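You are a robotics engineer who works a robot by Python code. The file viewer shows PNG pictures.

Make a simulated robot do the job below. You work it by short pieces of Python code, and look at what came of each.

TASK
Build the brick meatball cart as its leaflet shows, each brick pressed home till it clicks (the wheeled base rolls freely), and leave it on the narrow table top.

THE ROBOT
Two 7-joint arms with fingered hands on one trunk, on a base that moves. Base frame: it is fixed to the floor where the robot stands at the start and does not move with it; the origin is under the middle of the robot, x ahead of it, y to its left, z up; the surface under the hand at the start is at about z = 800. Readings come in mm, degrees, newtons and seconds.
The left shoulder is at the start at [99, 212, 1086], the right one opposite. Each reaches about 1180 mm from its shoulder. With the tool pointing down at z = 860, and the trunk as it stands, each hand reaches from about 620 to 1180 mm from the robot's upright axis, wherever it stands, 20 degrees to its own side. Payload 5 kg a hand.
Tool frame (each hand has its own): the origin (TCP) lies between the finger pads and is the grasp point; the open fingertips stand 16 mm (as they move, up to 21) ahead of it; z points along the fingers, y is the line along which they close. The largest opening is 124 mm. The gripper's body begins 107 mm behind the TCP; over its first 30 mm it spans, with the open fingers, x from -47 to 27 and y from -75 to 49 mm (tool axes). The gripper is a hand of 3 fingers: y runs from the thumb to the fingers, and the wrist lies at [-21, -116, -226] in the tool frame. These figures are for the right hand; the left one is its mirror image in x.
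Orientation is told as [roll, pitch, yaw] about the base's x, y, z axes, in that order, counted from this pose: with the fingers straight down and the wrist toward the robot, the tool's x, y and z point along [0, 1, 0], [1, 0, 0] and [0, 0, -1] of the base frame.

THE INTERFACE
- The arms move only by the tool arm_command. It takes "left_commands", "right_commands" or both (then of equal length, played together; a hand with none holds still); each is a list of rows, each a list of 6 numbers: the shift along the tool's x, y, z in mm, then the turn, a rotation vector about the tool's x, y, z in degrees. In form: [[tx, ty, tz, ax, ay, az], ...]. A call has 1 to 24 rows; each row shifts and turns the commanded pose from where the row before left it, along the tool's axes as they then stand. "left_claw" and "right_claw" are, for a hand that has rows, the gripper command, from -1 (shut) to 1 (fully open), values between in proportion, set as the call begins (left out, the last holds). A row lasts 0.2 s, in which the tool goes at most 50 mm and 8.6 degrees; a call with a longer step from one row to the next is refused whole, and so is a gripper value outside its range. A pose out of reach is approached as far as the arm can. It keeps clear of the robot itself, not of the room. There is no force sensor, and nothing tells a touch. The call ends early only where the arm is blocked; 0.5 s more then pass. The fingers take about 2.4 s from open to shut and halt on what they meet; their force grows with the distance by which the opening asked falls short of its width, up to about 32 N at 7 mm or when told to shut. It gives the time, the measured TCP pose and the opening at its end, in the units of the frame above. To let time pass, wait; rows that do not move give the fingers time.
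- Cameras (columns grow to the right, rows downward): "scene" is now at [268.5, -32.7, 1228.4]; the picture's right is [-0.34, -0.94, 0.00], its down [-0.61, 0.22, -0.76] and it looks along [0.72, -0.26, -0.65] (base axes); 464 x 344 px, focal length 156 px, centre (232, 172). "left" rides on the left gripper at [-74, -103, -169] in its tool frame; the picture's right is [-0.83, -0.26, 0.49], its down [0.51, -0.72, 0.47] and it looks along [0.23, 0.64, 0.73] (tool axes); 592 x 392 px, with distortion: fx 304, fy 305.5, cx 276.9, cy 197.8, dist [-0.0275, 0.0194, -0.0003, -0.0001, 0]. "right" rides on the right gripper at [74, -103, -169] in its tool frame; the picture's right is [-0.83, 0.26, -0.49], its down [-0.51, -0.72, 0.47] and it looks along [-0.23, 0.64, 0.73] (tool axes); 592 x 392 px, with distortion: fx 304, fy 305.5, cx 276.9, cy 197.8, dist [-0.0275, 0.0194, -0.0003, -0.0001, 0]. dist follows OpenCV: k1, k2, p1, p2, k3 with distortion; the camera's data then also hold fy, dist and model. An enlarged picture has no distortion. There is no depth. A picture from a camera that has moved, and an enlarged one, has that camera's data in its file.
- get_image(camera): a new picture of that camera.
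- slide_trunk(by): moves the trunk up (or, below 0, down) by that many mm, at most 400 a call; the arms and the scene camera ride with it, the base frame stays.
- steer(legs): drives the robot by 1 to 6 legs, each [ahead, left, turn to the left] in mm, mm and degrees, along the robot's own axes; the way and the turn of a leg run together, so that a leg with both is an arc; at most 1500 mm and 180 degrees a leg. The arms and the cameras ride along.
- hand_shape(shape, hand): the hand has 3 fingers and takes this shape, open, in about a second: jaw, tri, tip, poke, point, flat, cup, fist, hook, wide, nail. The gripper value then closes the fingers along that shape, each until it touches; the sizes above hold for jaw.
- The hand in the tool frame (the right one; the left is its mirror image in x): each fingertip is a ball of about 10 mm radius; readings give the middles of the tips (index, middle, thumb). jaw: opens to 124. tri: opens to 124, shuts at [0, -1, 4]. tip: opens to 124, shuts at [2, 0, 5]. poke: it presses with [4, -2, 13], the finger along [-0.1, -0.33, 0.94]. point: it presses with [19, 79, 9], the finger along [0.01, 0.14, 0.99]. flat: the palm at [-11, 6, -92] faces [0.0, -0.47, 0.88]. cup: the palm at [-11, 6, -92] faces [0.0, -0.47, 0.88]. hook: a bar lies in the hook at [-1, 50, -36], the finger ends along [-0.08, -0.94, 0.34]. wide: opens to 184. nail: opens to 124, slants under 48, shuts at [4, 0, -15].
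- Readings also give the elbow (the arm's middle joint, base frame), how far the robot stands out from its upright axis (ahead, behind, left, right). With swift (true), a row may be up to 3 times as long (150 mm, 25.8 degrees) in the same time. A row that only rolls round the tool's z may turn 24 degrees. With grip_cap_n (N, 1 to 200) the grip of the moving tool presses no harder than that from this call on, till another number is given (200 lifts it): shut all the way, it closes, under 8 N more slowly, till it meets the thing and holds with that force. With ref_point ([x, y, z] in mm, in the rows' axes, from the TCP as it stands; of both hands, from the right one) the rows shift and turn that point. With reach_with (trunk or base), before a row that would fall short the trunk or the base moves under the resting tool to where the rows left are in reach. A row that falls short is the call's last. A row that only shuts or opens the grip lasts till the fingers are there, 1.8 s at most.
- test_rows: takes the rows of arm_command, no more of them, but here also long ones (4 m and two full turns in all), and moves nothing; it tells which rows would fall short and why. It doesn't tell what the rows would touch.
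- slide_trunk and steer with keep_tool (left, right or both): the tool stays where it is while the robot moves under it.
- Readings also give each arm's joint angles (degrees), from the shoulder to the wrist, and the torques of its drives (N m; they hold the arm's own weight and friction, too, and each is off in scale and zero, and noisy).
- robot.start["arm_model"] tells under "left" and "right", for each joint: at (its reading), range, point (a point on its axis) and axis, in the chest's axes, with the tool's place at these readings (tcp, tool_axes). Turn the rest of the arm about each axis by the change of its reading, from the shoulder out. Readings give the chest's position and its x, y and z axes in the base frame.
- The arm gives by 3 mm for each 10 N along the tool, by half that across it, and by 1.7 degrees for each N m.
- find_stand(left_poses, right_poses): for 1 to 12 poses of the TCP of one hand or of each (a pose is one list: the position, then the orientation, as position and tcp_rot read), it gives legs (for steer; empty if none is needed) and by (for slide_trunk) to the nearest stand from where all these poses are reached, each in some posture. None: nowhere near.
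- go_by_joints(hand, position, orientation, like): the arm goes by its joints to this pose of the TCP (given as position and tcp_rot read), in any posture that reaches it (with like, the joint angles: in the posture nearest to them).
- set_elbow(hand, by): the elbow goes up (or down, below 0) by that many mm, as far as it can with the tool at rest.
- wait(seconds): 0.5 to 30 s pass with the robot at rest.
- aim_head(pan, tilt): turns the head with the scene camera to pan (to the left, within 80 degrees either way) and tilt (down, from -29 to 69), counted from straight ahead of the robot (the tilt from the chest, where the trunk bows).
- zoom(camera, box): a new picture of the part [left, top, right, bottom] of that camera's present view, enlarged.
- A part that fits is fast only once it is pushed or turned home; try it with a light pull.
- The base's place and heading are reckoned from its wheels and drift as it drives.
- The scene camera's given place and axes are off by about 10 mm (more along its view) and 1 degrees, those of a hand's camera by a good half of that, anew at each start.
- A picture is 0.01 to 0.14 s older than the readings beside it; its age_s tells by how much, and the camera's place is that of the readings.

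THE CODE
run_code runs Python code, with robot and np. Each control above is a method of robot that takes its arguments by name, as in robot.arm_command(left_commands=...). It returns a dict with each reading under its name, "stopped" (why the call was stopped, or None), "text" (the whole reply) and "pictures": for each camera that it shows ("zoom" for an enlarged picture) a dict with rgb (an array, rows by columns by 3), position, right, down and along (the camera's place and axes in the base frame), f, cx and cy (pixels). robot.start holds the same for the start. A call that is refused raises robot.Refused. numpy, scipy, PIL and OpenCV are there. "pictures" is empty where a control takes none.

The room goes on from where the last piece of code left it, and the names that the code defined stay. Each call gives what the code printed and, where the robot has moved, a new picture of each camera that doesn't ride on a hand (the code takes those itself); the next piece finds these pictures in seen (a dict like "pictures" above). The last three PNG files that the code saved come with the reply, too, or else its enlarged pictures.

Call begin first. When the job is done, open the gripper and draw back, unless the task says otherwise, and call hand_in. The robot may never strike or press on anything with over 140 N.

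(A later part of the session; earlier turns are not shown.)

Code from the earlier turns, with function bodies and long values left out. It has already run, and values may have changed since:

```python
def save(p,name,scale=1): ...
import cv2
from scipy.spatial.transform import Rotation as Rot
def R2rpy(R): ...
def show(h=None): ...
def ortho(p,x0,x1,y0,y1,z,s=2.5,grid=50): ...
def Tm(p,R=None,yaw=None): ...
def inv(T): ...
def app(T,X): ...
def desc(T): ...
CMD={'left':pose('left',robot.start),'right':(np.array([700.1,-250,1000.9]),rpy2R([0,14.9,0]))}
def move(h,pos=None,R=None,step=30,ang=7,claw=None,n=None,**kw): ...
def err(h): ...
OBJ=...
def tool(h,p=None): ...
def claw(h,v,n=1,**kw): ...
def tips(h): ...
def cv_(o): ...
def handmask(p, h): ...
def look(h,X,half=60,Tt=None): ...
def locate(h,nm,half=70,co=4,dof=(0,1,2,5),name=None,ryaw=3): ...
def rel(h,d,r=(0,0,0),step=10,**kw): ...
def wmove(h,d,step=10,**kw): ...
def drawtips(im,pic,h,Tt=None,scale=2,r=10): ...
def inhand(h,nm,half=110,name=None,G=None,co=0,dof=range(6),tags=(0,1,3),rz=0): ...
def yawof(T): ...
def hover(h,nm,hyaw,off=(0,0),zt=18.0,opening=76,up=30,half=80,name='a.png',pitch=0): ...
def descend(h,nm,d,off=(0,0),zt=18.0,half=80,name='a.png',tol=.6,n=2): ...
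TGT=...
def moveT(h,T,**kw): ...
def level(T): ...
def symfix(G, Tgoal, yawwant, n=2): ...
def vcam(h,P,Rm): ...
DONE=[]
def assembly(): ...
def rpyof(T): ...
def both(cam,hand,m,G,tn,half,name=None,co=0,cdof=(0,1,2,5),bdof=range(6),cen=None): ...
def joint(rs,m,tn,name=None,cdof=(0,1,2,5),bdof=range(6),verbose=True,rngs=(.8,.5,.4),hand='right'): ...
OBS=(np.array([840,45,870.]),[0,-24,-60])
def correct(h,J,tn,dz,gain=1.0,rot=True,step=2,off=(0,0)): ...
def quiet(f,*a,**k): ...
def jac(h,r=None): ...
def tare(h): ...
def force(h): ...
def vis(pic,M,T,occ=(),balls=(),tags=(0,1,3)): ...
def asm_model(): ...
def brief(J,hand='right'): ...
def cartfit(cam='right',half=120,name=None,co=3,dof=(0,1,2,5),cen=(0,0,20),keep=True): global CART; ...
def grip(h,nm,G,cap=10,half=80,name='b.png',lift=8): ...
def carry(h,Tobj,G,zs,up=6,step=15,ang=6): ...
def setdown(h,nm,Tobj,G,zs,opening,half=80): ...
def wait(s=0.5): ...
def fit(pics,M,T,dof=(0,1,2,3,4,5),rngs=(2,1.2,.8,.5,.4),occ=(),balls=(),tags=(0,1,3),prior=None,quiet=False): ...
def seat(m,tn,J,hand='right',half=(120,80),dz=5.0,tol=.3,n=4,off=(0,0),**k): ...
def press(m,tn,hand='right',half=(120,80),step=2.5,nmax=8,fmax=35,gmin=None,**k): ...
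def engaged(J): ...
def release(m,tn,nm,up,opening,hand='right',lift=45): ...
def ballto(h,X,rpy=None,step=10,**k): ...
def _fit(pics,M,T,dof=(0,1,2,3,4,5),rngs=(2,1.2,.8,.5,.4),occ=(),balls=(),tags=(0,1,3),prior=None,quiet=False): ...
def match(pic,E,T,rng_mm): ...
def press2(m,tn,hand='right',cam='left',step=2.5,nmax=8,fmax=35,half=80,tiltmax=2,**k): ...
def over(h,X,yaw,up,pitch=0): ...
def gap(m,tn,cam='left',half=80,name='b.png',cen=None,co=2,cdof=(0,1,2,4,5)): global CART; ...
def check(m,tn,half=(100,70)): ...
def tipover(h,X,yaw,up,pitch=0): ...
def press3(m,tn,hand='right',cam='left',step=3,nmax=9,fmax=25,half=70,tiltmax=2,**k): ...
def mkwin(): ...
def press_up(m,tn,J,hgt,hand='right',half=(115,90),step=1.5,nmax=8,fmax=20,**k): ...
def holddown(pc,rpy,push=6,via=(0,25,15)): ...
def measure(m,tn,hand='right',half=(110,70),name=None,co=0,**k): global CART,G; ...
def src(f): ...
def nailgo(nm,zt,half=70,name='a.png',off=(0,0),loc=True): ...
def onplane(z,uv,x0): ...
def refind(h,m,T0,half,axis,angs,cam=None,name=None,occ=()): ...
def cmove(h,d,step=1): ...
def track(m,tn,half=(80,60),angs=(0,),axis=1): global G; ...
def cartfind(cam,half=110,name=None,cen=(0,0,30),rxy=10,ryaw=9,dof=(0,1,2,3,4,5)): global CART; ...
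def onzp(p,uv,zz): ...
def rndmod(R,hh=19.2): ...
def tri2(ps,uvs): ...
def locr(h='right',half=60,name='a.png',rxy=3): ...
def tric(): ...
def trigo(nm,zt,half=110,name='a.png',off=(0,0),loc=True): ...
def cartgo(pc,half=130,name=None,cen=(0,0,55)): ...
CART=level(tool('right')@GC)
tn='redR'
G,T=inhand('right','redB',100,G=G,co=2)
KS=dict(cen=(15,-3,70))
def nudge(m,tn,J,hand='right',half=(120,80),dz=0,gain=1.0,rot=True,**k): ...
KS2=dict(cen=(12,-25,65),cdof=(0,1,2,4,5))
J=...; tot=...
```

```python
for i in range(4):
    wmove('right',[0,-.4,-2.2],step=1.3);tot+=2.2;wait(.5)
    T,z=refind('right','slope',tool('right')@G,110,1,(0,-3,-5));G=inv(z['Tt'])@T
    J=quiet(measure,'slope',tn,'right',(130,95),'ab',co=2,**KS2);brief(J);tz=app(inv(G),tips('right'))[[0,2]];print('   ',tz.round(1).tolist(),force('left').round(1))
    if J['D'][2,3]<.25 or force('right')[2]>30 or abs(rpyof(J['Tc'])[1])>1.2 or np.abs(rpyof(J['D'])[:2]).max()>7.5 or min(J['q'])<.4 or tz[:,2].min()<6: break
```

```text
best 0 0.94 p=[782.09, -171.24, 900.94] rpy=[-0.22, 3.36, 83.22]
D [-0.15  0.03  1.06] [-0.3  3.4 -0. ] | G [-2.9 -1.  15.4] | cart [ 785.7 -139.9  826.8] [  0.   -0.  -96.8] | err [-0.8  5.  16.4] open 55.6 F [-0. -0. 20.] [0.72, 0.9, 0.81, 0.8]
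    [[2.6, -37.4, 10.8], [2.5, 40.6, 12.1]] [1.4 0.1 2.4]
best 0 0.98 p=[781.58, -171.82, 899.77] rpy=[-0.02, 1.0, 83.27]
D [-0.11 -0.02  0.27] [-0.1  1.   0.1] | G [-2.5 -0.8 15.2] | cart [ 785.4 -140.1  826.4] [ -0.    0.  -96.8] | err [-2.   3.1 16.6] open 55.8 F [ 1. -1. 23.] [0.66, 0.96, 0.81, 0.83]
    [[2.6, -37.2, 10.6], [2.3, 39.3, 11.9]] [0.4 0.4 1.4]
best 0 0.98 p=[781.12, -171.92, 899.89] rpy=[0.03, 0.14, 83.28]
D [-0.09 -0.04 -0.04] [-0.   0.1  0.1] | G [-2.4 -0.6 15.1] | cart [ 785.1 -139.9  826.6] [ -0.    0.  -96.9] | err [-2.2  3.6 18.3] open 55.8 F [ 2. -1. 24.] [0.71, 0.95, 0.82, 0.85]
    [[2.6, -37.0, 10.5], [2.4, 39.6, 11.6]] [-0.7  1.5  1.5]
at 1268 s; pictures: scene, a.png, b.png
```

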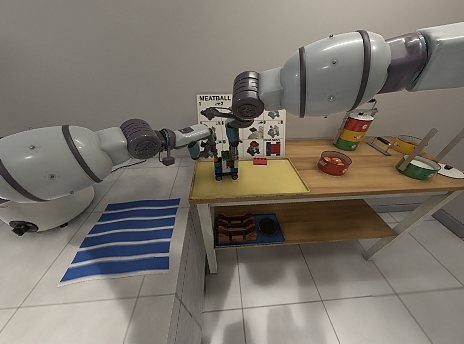

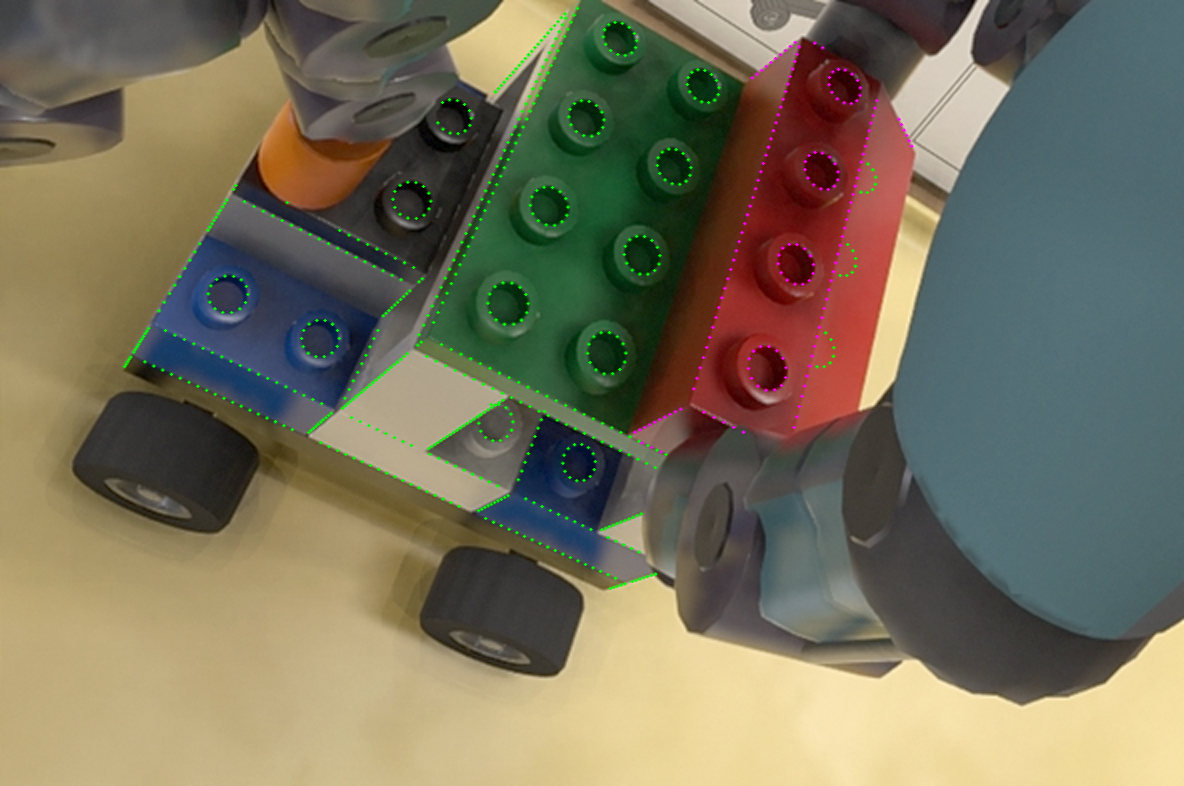

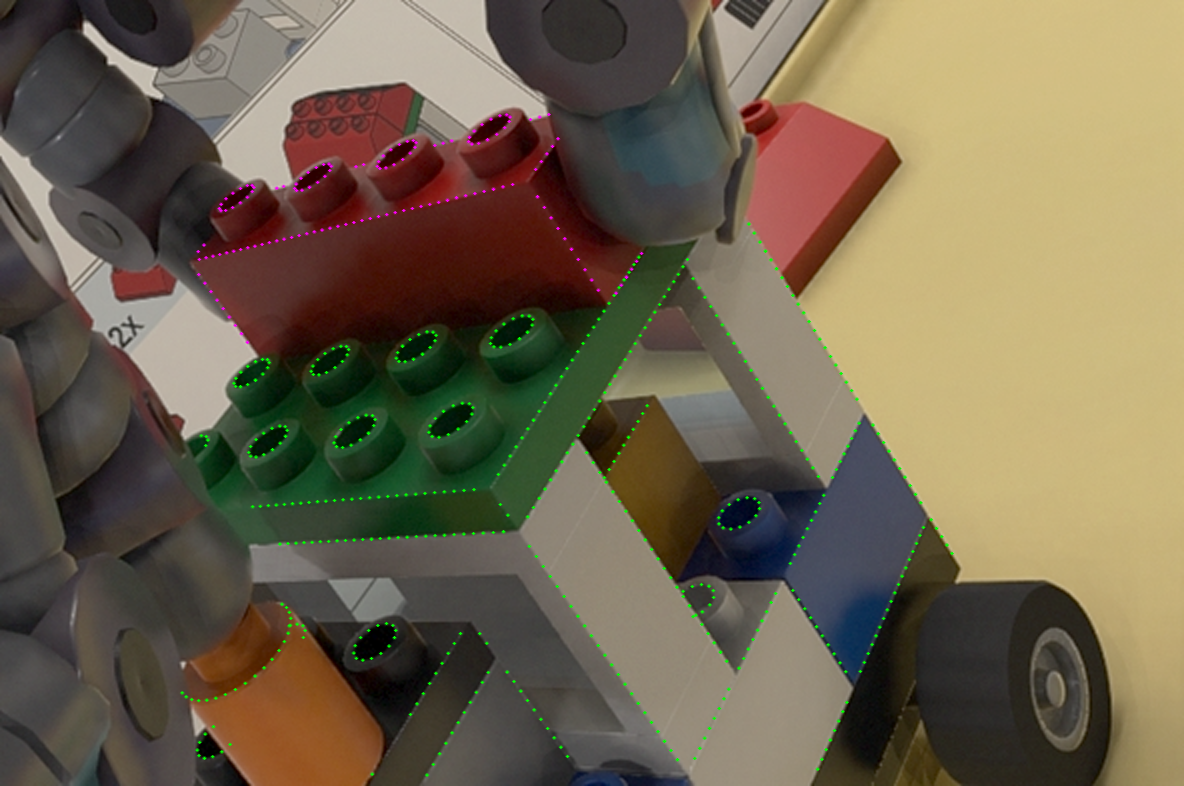

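```python
wmove('right',[0,0,-1.5],step=1);wait(.5);print(force('right'))
wmove('right',[0,0,14],step=1.5);wait(.5);print(force('right'),err('right'))
wmove('left',[0,0,8],step=2);wmove('left',[0,15,20],step=6);move('left',*OBS,step=15)
claw('right',-1,grip_cap_n=6);wait(.5);print(force('right'))
claw('right',cv_(66));claw('right',cv_(78));wmove('right',[0,0,45],step=8);wait(.5)
T=cartfind('left',100,None,rxy=5,ryaw=2,cen=(0,0,55))
g=gap('slope',tn,'left',80,'b.png',cen=(15,-3,72));print(g['dz'],g['D'],g['tilt'],g['inl'])
g=gap('slope',tn,'right',100,'a.png',cen=(15,-3,72));print(g['dz'],g['D'],g['tilt'],g['inl'])
DONE.append(('slope','redR'));OBJ.pop('redB',None)
```

```text
[-1.01 -0.27 25.69]
[0.91 0.4  4.33] [-1.78  3.17  7.22 -0.22 -0.34  0.11]
[-1.86  0.19  6.39]
fit p=[785.5, -139.87, 826.94] rpy=[0.09, -0.1, -96.76] N 899 inl 0.70 med 0.094
-0.04087971013098013 [-0.77 -0.24 -0.12] [-0.14  0.49] (0.78, 0.76, 0.77)
0.02627899002095546 [-0.14 -0.15 -0.23] [-0.11  0.19] (0.76, 0.83, 0.85)
at 1283 s; pictures: scene, b.png, a.png
```

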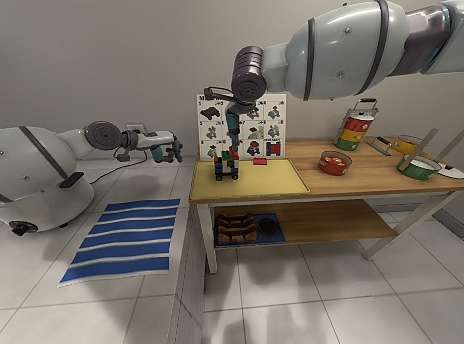

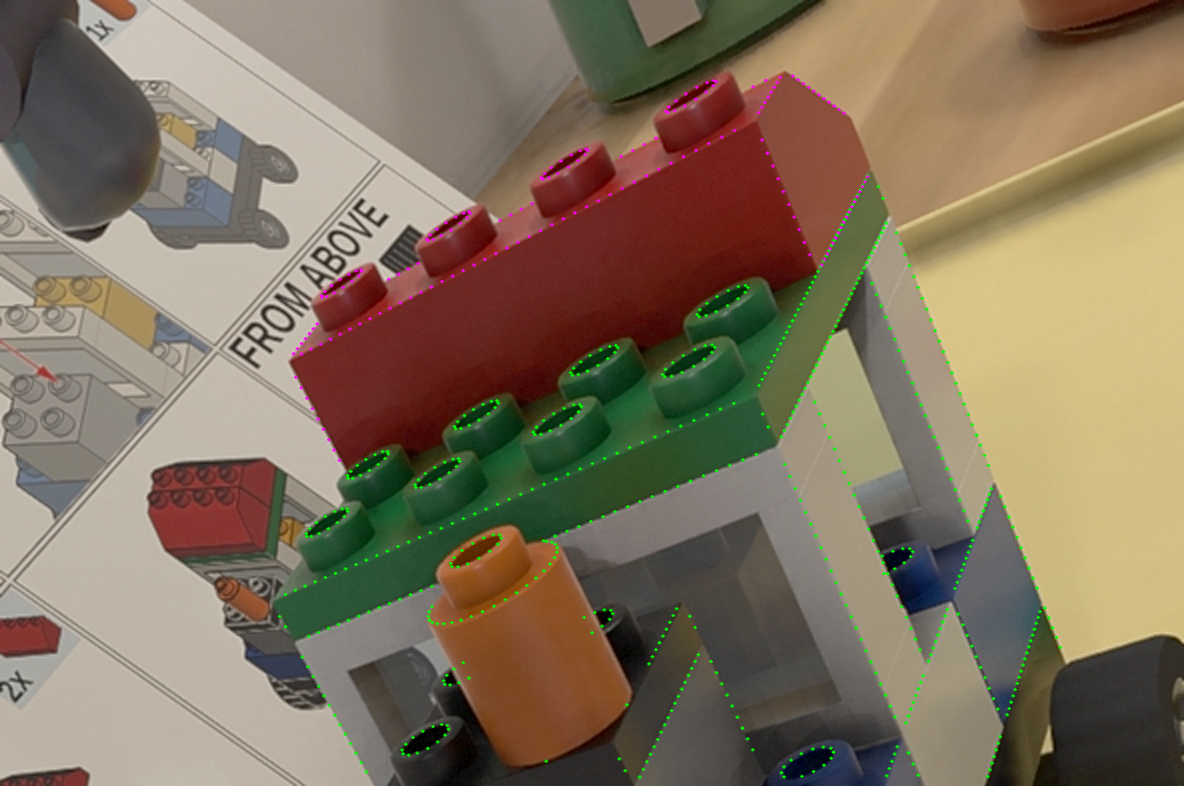

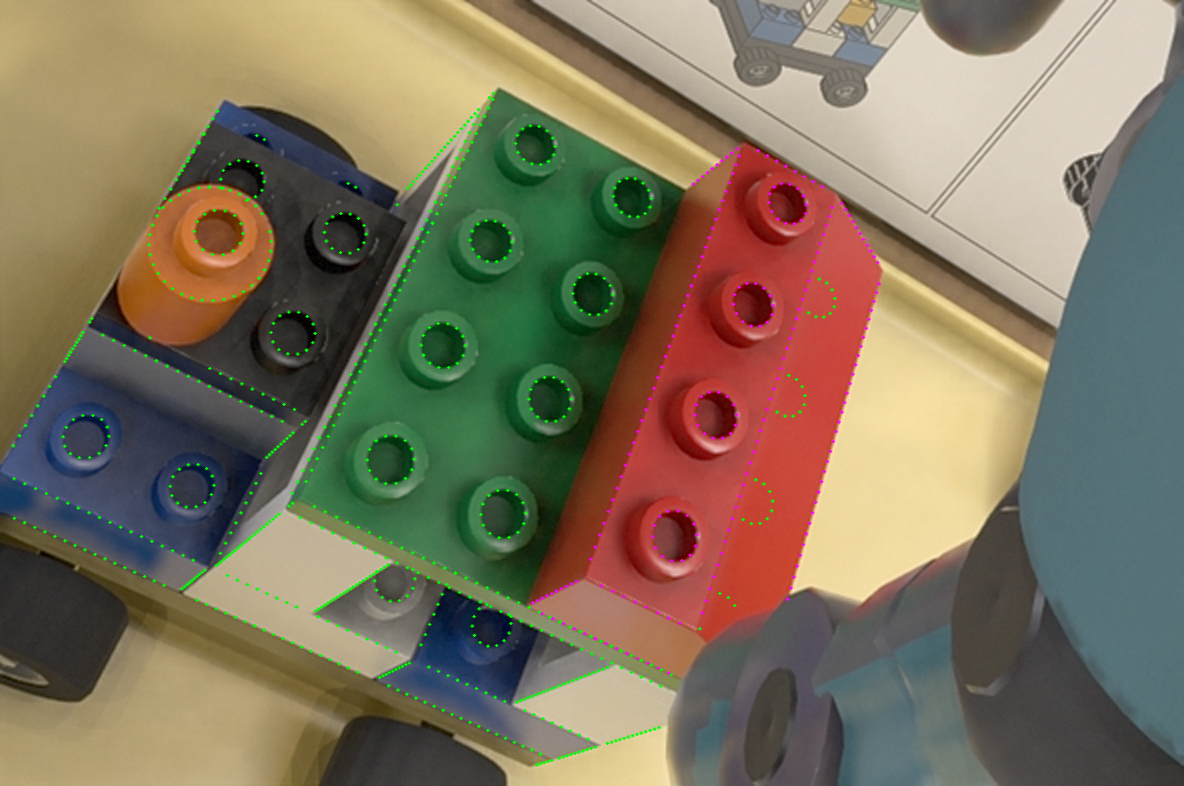

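```python
move('right',[790,-310,965],[0,0,20],step=15);wait(.5)
T,z=locate('right','redA',80,co=3);OBJ['redA']=('slope',T)
im=ortho(z,790,880,-380,-240,815,s=7,grid=10);im=im.copy()
for yy in (46,-47):
    c=app(T,[1,yy,0]);cv2.circle(im,(int((-240-c[1])*7),int((880-c[0])*7)),int(11*7),(255,255,255),1)
save(im,'b.png')
move('right',[815,-312,940],[0,0,73],step=15);wait(.5);show()
d=hover('right','redA',yawof(OBJ['redA'][1])+90,off=(1.0,0),zt=17.5,opening=73,up=30,half=100)
```

```text
fit p=[825.05, -314.22, 803.52] rpy=[0.0, 0.0, -17.04] N 254 inl 0.76 med 0.084
left [840.9, 46.5, 869.8] [-0.1, -23.8, -60.1] open 0.2 J [117.4, 47.4, -84.0, 97.1, 102.2, -31.2, -20.9] T [40.91, 0.24, 23.01, 2.29, 0.47, 1.45, 0.35] elb [448.5, 540.6, 1030.4]
right [814.1, -307.9, 945.9] [-0.2, 0.0, 73.2] open 77.8 J [-36.3, 124.4, 74.6, 82.8, 128.5, -66.0, -53.4] T [35.82, 7.69, 20.34, -3.11, 0.93, 0.33, 0.41] elb [387.4, -587.7, 1162.1]
fit p=[824.49, -314.58, 804.31] rpy=[0.0, 0.0, -16.92] N 245 inl 0.91 med 0.052
to go [  0.21  -2.98 -35.1 ] err [ 0.19  2.71  5.88 -0.06 -0.19  0.24]
at 1293 s; pictures: scene, b.png, a.png
```

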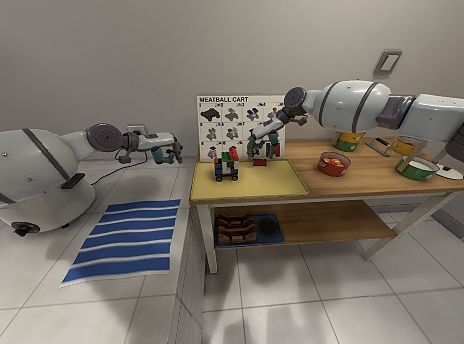

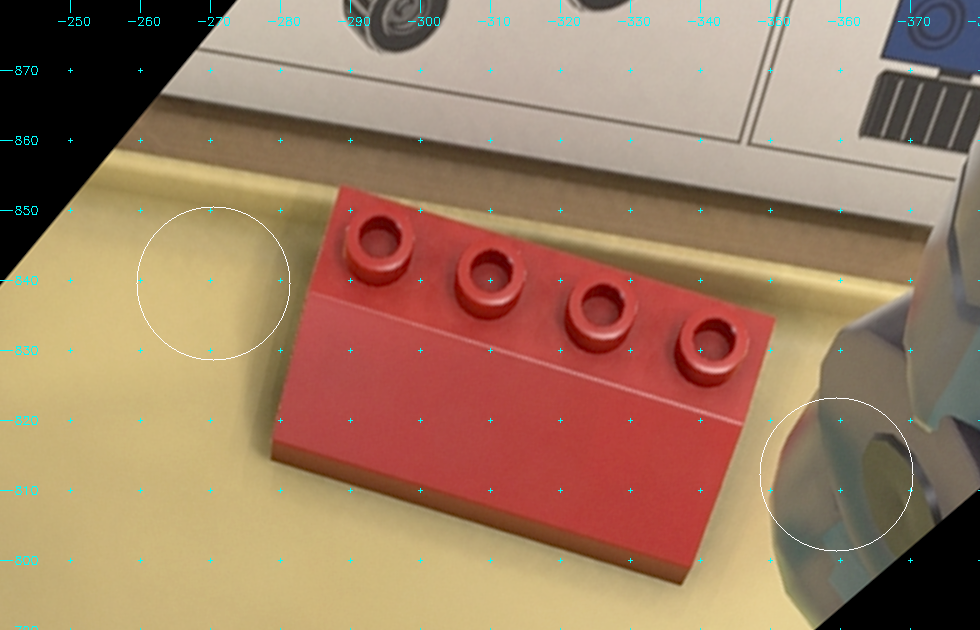

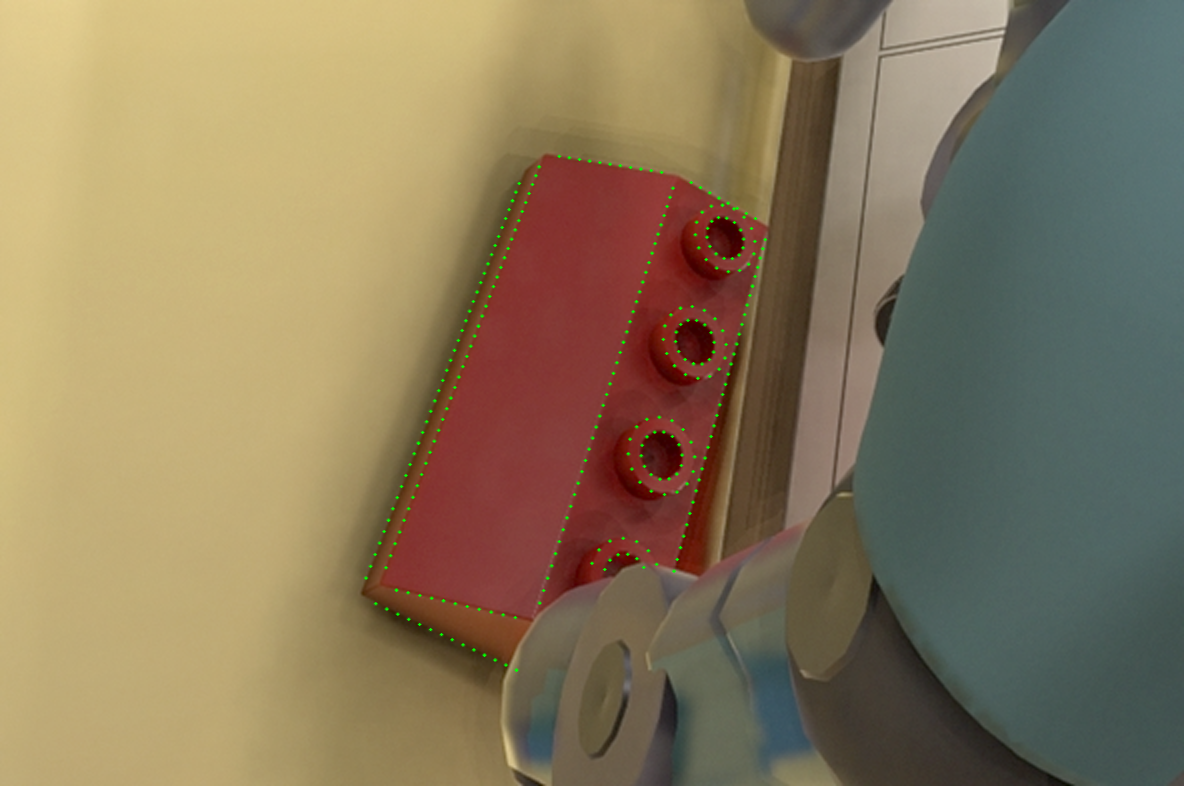

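```python
tare('right')
G=descend('right','redA',d,off=(.8,0),zt=17.7,half=100);print(app(inv(G),tips('right')),force('right'))
G=grip('right','redA',G,cap=9,half=100,name='a.png',lift=3)
wmove('right',[-8,2,12],step=3);wait(.5);G,T=inhand('right','redA',100,G=G,name='a.png')
```

```text
fit p=[824.66, -314.55, 803.89] rpy=[0.0, 0.0, -17.0] N 213 inl 0.92 med 0.053
to go [ 0.32  0.21 -4.37]
fit p=[824.84, -313.43, 803.49] rpy=[0.0, 0.0, -16.98] N 201 inl 0.93 med 0.061
to go [-0.65  0.38  0.6 ]
fit p=[824.93, -314.11, 804.15] rpy=[0.0, 0.0, -16.98] N 195 inl 0.90 med 0.064
to go [ 0.07 -0.8  -0.42]
[[  0.3   47.25  13.25]
 [ 14.19  -3.36  76.16]
 [  0.63 -45.95  14.08]] [ 0.76 -0.05 -1.57]
fit p=[825.14, -313.72, 804.17] rpy=[-0.12, 0.41, -17.24] N 172 inl 0.97 med 0.055
  G p=[0.46, -0.33, 18.04] rpy=[179.83, -0.62, -179.58] open 57.7 tips in obj [[-0.2, 38.7, 12.8], [13.5, -4.8, 87.5], [0.9, -40.8, 14.1]]
fit p=[825.05, -314.39, 806.74] rpy=[-0.0, 0.17, -17.23] N 172 inl 0.94 med 0.068
  G p=[0.38, -0.29, 18.07] rpy=[179.98, -0.37, -179.6] open 57.7 tips in obj [[-0.2, 38.7, 12.7], [12.5, -3.7, 87.5], [0.9, -40.8, 14.3]]
fit p=[816.05, -311.42, 819.16] rpy=[-0.06, 0.35, -17.34] N 171 inl 0.94 med 0.053
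  G p=[0.46, -0.37, 17.97] rpy=[179.92, -0.5, -179.57] open 57.7 tips in obj [[-0.1, 38.8, 12.6], [12.4, -3.6, 87.4], [0.9, -40.7, 14.1]]
at 1302 s; pictures: scene, a.png
```

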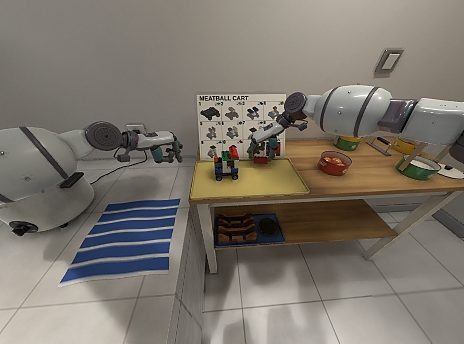

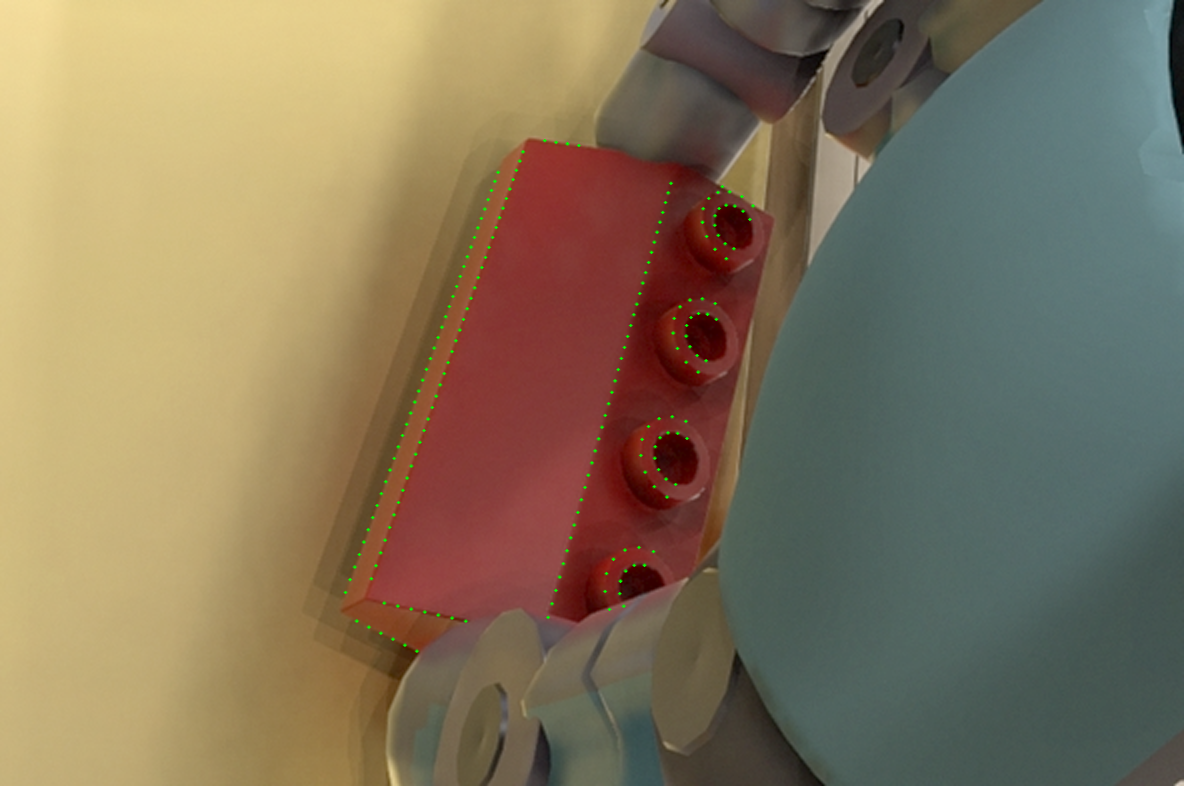

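```python
tn='redF';Tg=CART@Tm([-4.5,0,0])@TGT[tn];Th=Tg@inv(G);print(desc(Tg),R2rpy(Th[:3,:3]))
wmove('right',[-35,5,40],step=10);wmove('right',[0,0,960-CMD['right'][0][2]],step=12)
move('right',[775,-270,960],Th[:3,:3],step=12,ang=5);wait(.4)
G,T=inhand('right','redA',100,G=G,co=2);Th=Tg@inv(G);e=err('right')[:3]
move('right',np.r_[Th[:2,3]-e[:2],960],Th[:3,:3],step=12);move('right',Th[:3,3]+[0,0,27]-e,step=5);wait(.6)
KS=dict(cen=(0,-3,75))
J=quiet(measure,'slope',tn,'right',(130,95),'ab',co=3,**KS);brief(J)
```

```text
p=[785.06, -136.1, 900.3] rpy=[0.0, 0.0, -96.79] [-0.5  -0.07 -6.35]
fit p=[768.73, -260.24, 956.49] rpy=[-3.53, 6.04, -98.38] N 190 inl 0.46 med 0.054
  G p=[7.29, -5.87, 9.77] rpy=[175.99, -6.99, -177.87] open 58.0 tips in obj [[5.3, 43.7, 8.5], [10.6, -2.3, 83.0], [7.1, -34.9, 4.7]]
D [-3.91  1.45 23.06] [-1.1 -0.2  0. ] | G [ 5.8 -4.5 12.9] | cart [ 785.1 -141.1  826.8] [  0.    0.  -96.8] | err [-0.7  2.5  5.4] open 58.0 F [-10.   2.   3.] [0.75, 0.45, 0.84, 0.17]
at 1314 s; pictures: scene, a.png, b.png
```

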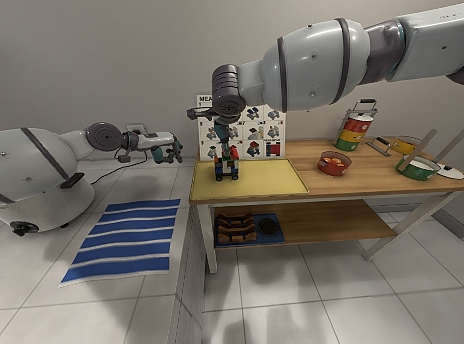

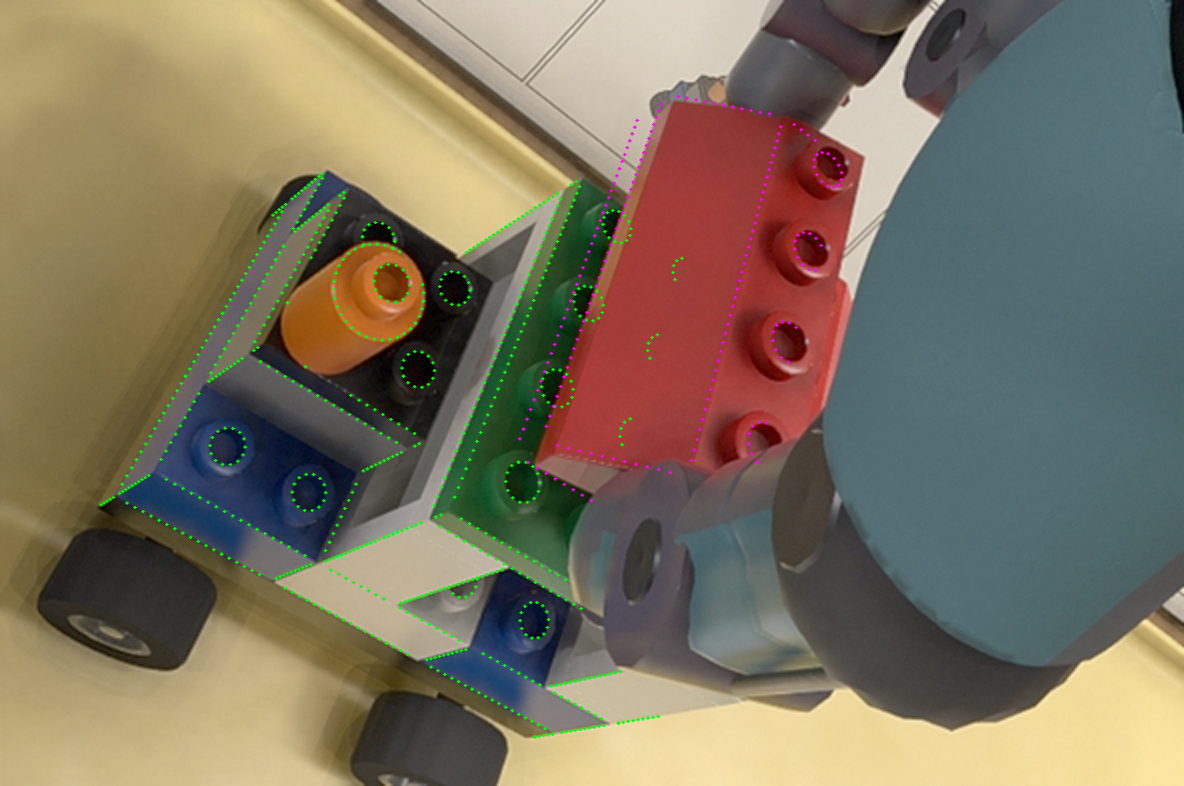

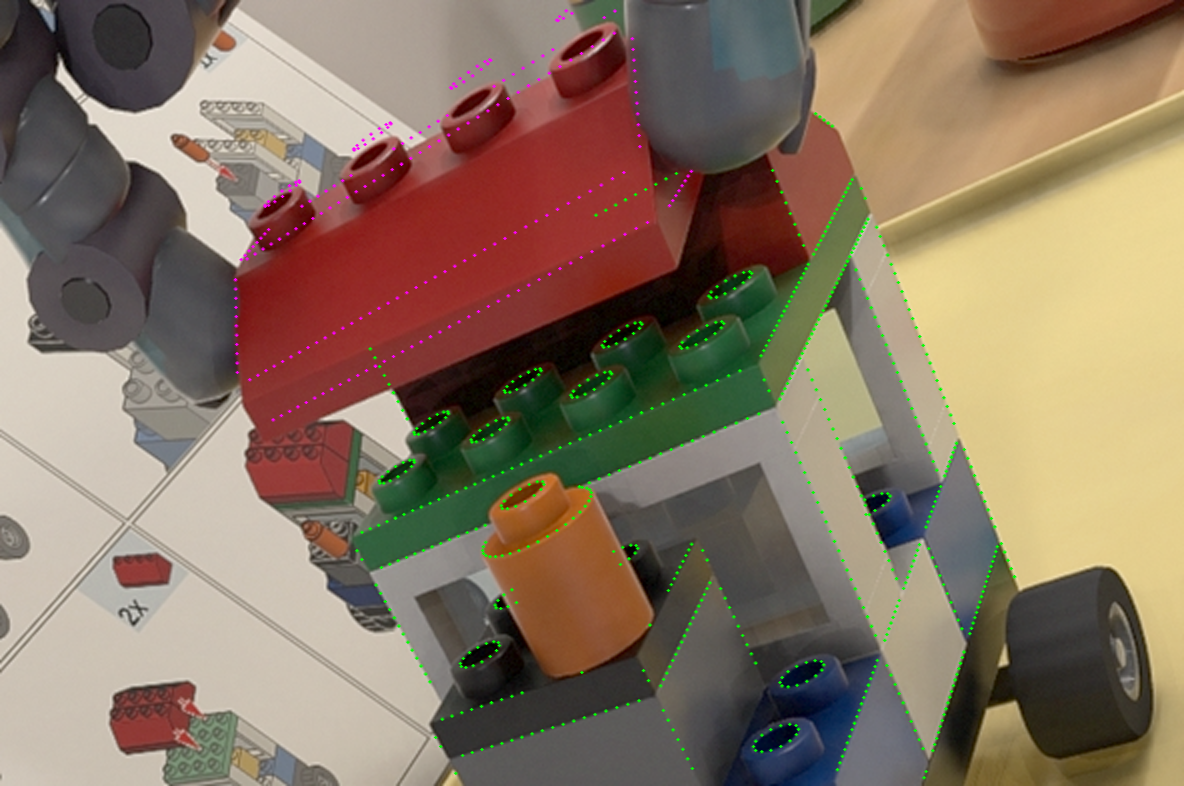

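```python
Ggood=Tm([0.46,-0.37,17.97],Rot.from_euler('xyz',[179.92,-0.5,-179.57],degrees=True).as_matrix());print(desc(Ggood))
G=Ggood.copy();show()
T,z=refind('right','slope',tool('right')@G,100,1,(0,-5,5),name='c.png');G=inv(z['Tt'])@T;print(desc(G))
J=quiet(measure,'slope',tn,'right',(130,95),'ab',co=2,**KS);brief(J)
```

```text
p=[0.46, -0.37, 17.97] rpy=[179.92, -0.5, -179.57]
left [840.7, 46.3, 871.3] [0.1, -23.8, -59.9] open 0.2 J [116.5, 47.3, -83.9, 96.8, 102.1, -30.9, -21.4] T [41.21, 0.41, 22.79, 2.84, 0.44, 1.46, 0.35] elb [445.3, 539.8, 1032.0]
right [790.0, -142.3, 937.1] [-7.3, -3.7, -4.5] open 58.0 J [-25.0, 139.8, 62.1, 112.3, 64.5, -70.4, 80.1] T [35.63, 5.01, 17.96, -4.88, -1.1, 0.02, 0.08] elb [446.0, -495.3, 1261.8]
best 0 0.75 p=[790.65, -143.96, 919.09] rpy=[3.41, -8.64, -94.86]
p=[0.39, -0.48, 17.8] rpy=[179.67, 1.43, 179.86]
D [ 1.82  5.99 19.12] [ 3.6 -8.4  2. ] | G [ 0.4 -0.5 17.8] | cart [ 785.1 -141.1  826.8] [  0.    0.  -96.8] | err [-0.7  2.5  5.4] open 58.0 F [-10.   2.   3.] [0.73, 0.75, 0.84, 0.82]
at 1314 s; pictures: c.png, a.png, b.png
```

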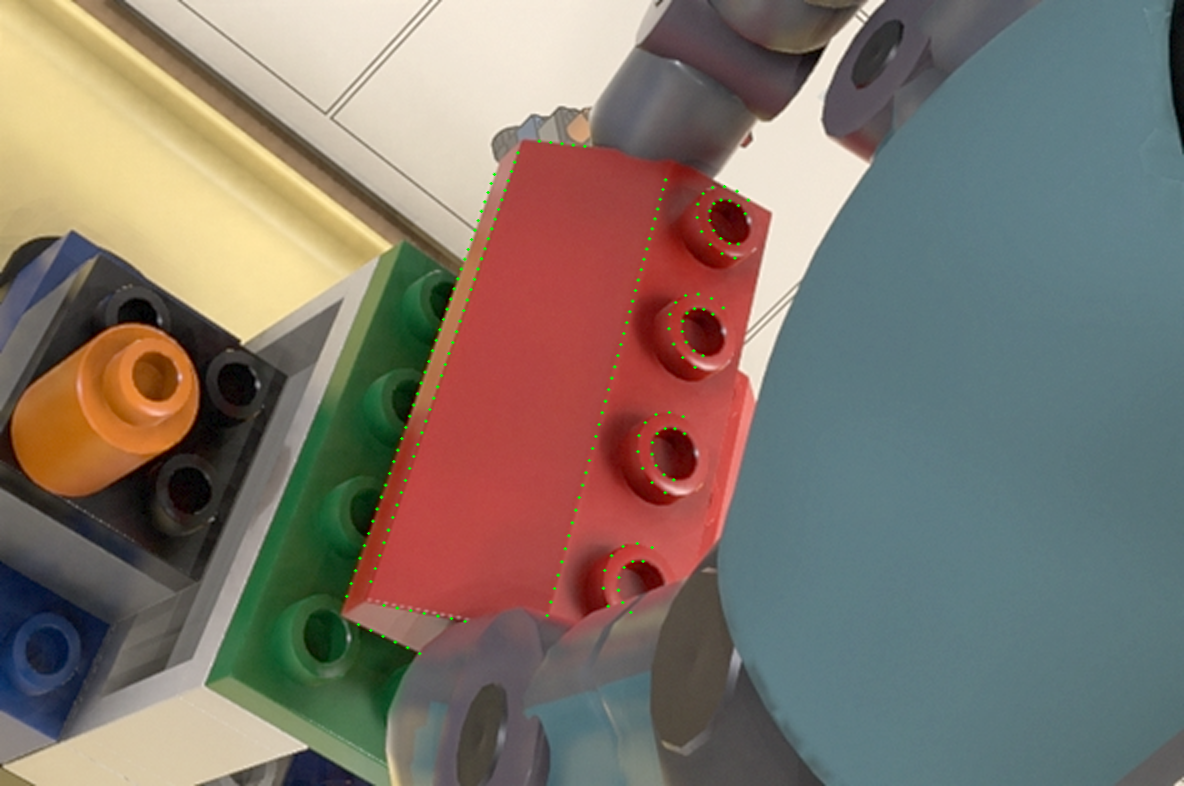

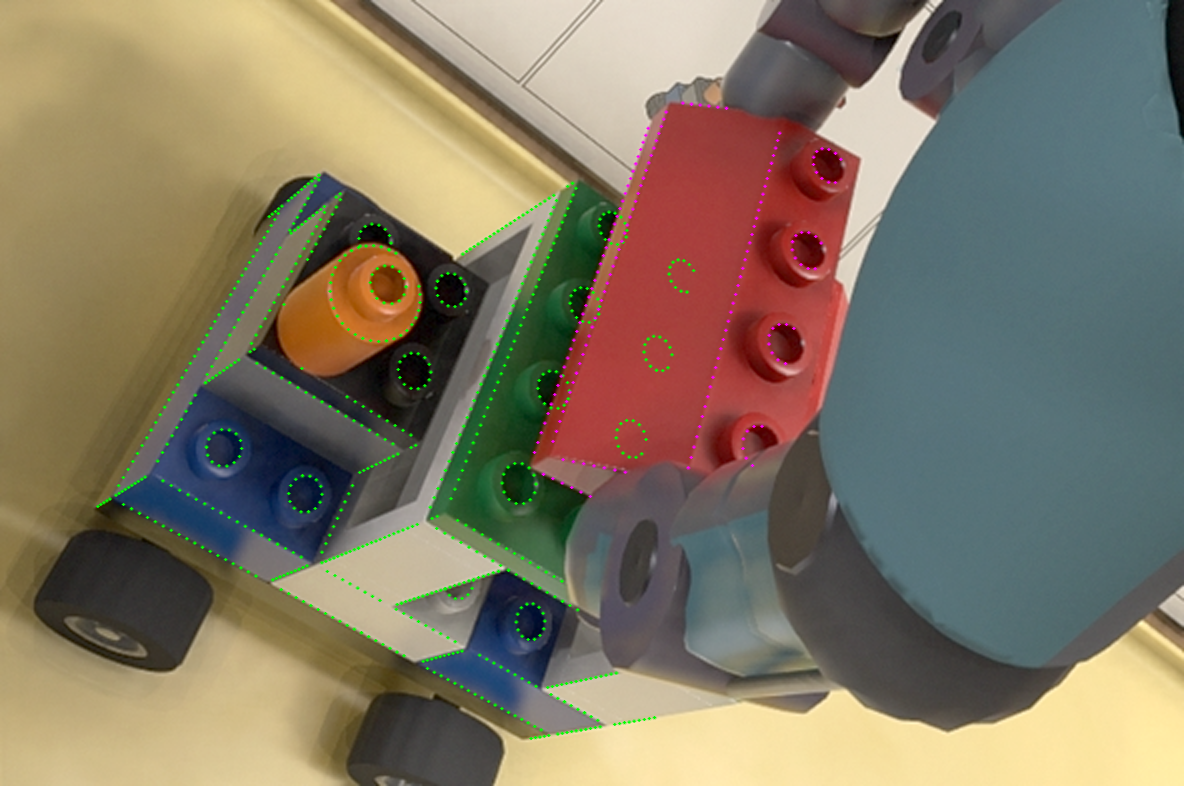

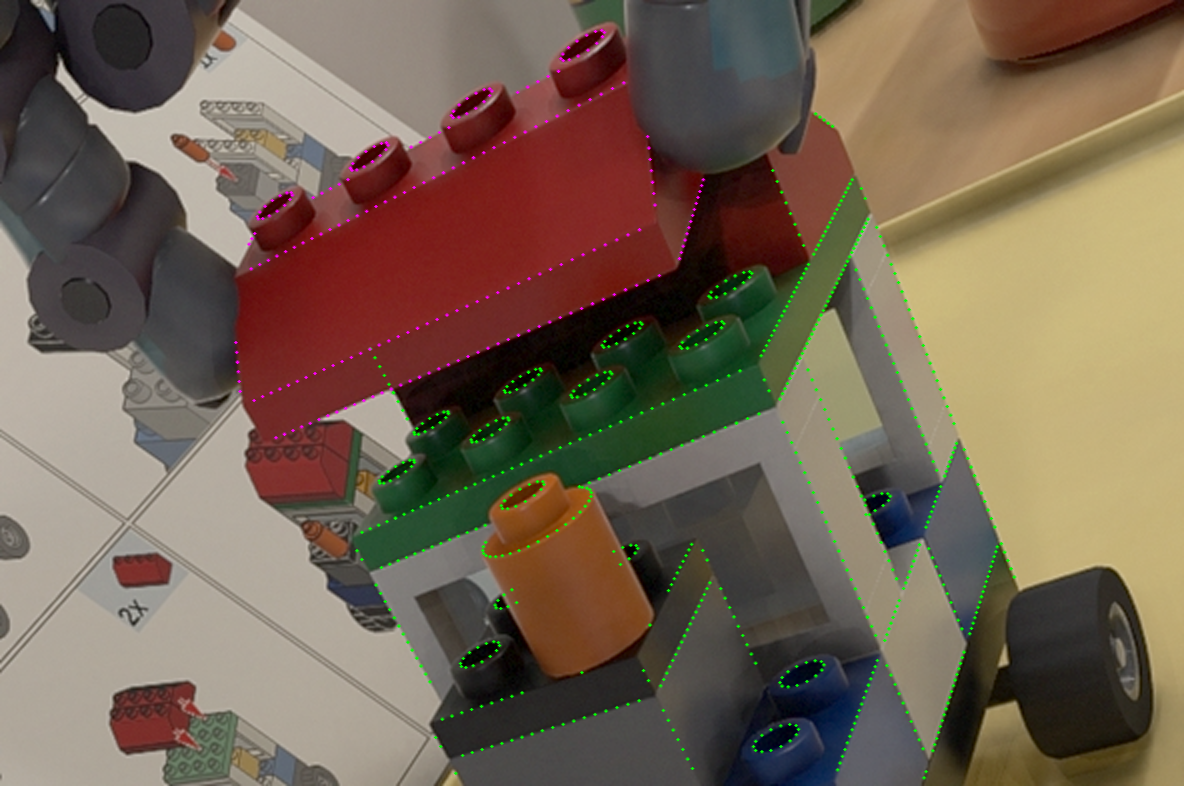

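```python
cmove('right',[-2,0,8],step=3)
J=quiet(measure,'slope',tn,'right',(130,95),'ab',co=2,**KS);brief(J)
correct('right',J,tn,27,step=3,off=(-4,0));J=quiet(measure,'slope',tn,'right',(130,95),'ab',co=2,**KS);brief(J)
if J['D'][0,3]<-2 and min(J['q'])>.5:
    correct('right',J,tn,8,step=3,off=(-3,0));J=quiet(measure,'slope',tn,'right',(130,95),'ab',co=2,**KS);brief(J)
```

```text
D [-0.31  6.29 26.47] [ 3.7 -6.4  2. ] | G [ 0.9 -0.4 17.9] | cart [ 785.2 -141.   827.2] [  0.    0.  -96.8] | err [0.1 2.5 4.8] open 58.1 F [-11.   2.   3.] [0.71, 0.75, 0.81, 0.77]
D [-4.4  -0.8  27.38] [ 0.1 -0.4 -0.4] | G [ 0.9 -0.4 18. ] | cart [ 785.1 -141.1  826.8] [  0.    0.  -96.8] | err [-0.9  2.7  5.1] open 58.1 F [-12.   1.   3.] [0.68, 0.72, 0.83, 0.45]
at 1318 s; pictures: scene, a.png, b.png
```

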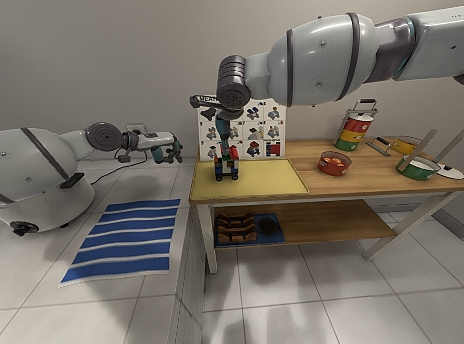

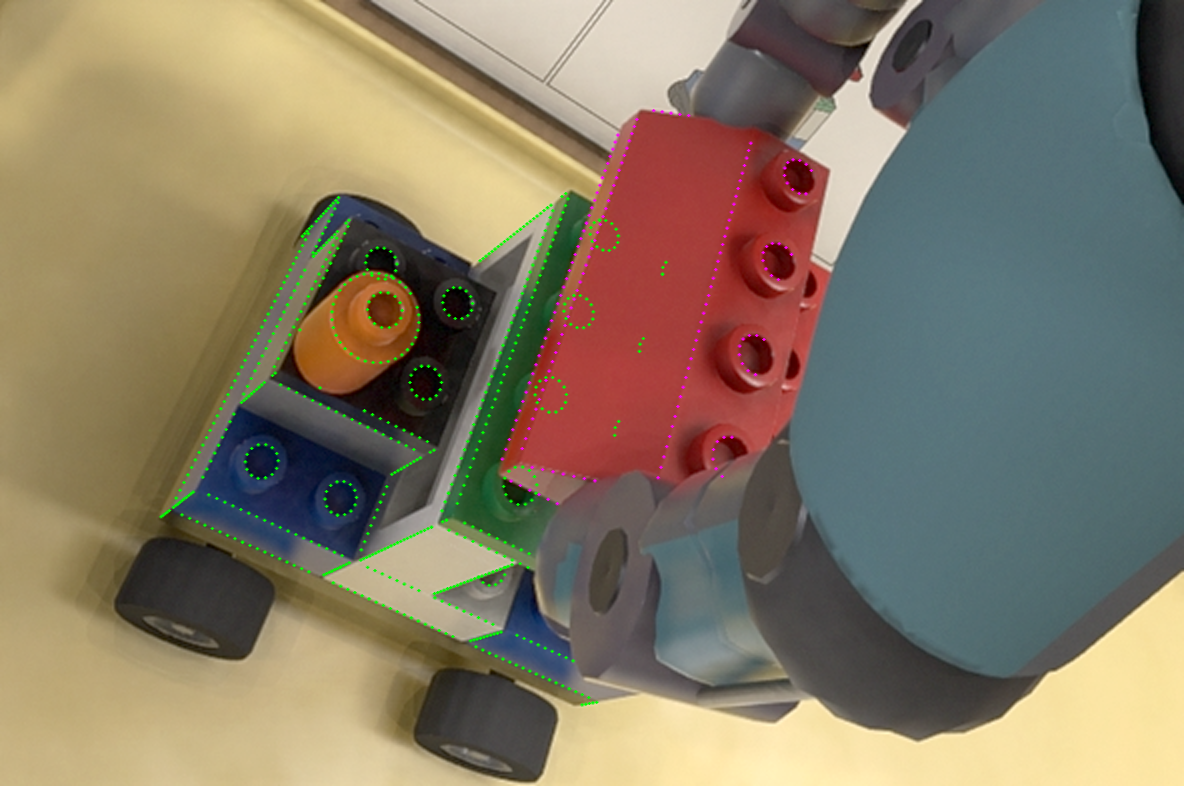

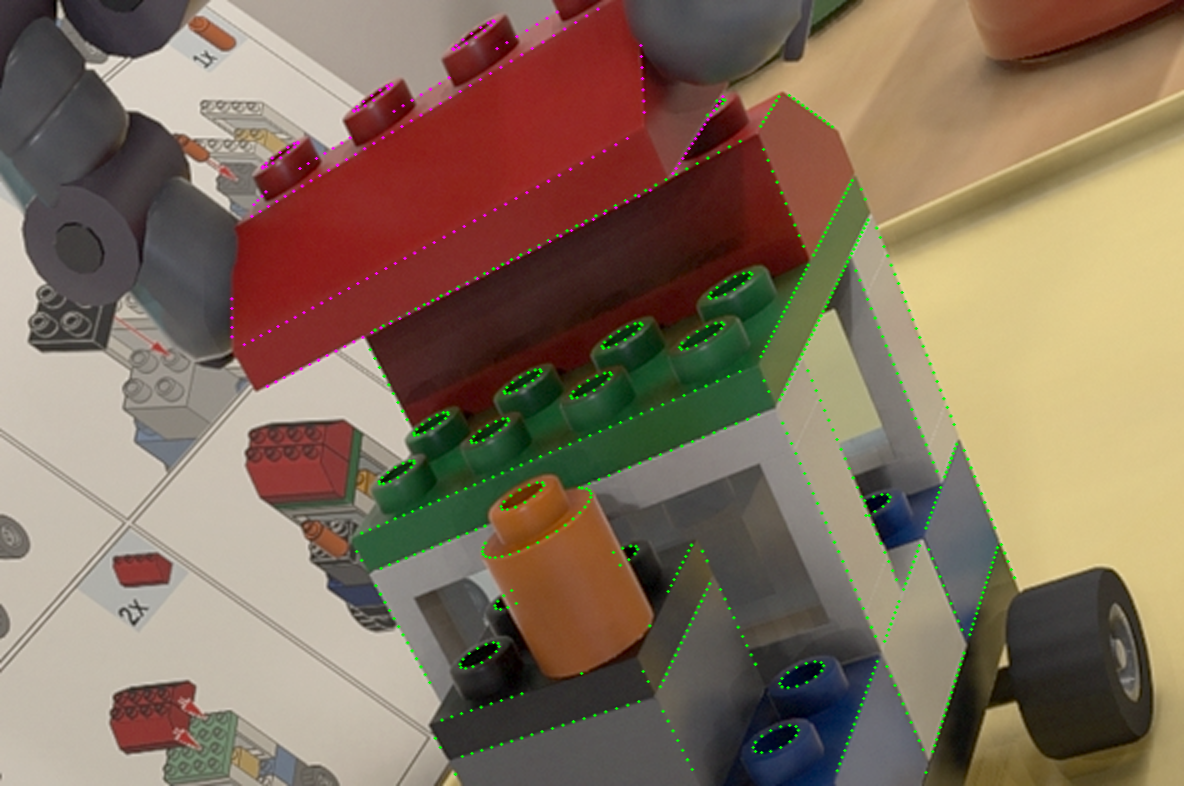

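```python
correct('right',J,tn,8,step=3,off=(-3,0));J=quiet(measure,'slope',tn,'right',(130,95),'ab',co=2,**KS);brief(J)
for dz,ox in ((5.8,-.7),(5.3,-.1),(5.3,-.1)):
    if min(J['q'])<.45: break
    correct('right',J,tn,dz,step=1.2,gain=.9,off=(ox,0));J=quiet(measure,'slope',tn,'right',(130,95),'ab',co=2,**KS);brief(J)
    if dz<5.5 and np.abs(J['D'][:2,3]).max()<.6 and abs(rpyof(J['D'])[2])<.4: break
tare('right')
for i in range(6):
    if min(J['q'])<.45: break
    off=np.abs(J['D'][:2,3]).max()
    J=nudge('slope',tn,J,half=(130,95),dz=-.8 if (off<.7 or J['D'][2,3]>5.0) else 0,gain=.6,rot=False,co=2,**KS)
    if engaged(J) or force('right')[2]>4: break
```

```text
D [-3.29 -0.35  8.31] [ 0.1  0.1 -0.6] | G [ 1.3 -0.4 18.2] | cart [ 784.9 -140.6  826.9] [  0.    0.  -96.8] | err [-1.6  2.6  6.6] open 58.2 F [-9.  0.  4.] [0.65, 0.77, 0.76, 0.66]
D [-1.09  0.84  5.83] [0.1 0.2 0. ] | G [ 1.3 -0.4 18. ] | cart [ 784.8 -140.6  827.6] [  0.    0.  -96.8] | err [-1.1  3.2  6.5] open 58.0 F [-11.   1.   4.] [0.63, 0.79, 0.78, 0.72]
D [-0.01 -0.66  4.81] [-0.5 -0.2  0. ] | G [ 1.3 -0.4 18. ] | cart [ 785.1 -140.6  827.2] [  0.    0.  -96.8] | err [-0.9  2.6  5.4] open 58.0 F [-9.  1.  3.] [0.7, 0.77, 0.77, 0.72]
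D [-0.35 -0.24  4.88] [ 0.  -0.6  1. ] | G [ 0.6 -0.4 17.9] | cart [ 784.9 -141.7  827.3] [  0.    0.  -96.8] | err [-1.2  2.6  5. ] open 58.0 F [-9.  0.  4.] [0.71, 0.79, 0.78, 0.71]
D [-0.39  0.76  4.84] [-0.1 -0.8  1.1] | G [ 0.5 -0.4 18. ] | cart [ 785.  -142.2  827.1] [  0.    0.  -96.8] | err [0.1 2.5 5.4] open 58.1 F [-0.  0.  0.] [0.69, 0.77, 0.8, 0.64]
D [-1.01  0.68  4.81] [ 0.  -0.5  0.2] | G [ 1.2 -0.5 17.9] | cart [ 785.  -142.2  827.1] [  0.    0.  -96.8] | err [0.6 2.7 5.4] open 57.9 F [-3.  0.  2.] [0.64, 0.8, 0.78, 0.66]
D [-0.18 -0.41  4.81] [ 0.1 -0.4  0.3] | G [ 1.1 -0.4 18.1] | cart [ 784.9 -141.8  827.2] [  0.    0.  -96.8] | err [0.  3.1 5.5] open 57.9 F [-2.  0.  0.] [0.7, 0.81, 0.78, 0.69]
D [-0.25 -0.19  3.85] [-0.  -0.2 -0.1] | G [ 1.2 -0.4 17.9] | cart [ 785.2 -141.9  826.8] [  0.    0.  -96.7] | err [0.5 2.4 5.3] open 57.9 F [-1.  0.  2.] [0.62, 0.79, 0.78, 0.76]
at 1327 s; pictures: scene, a.png, b.png
```

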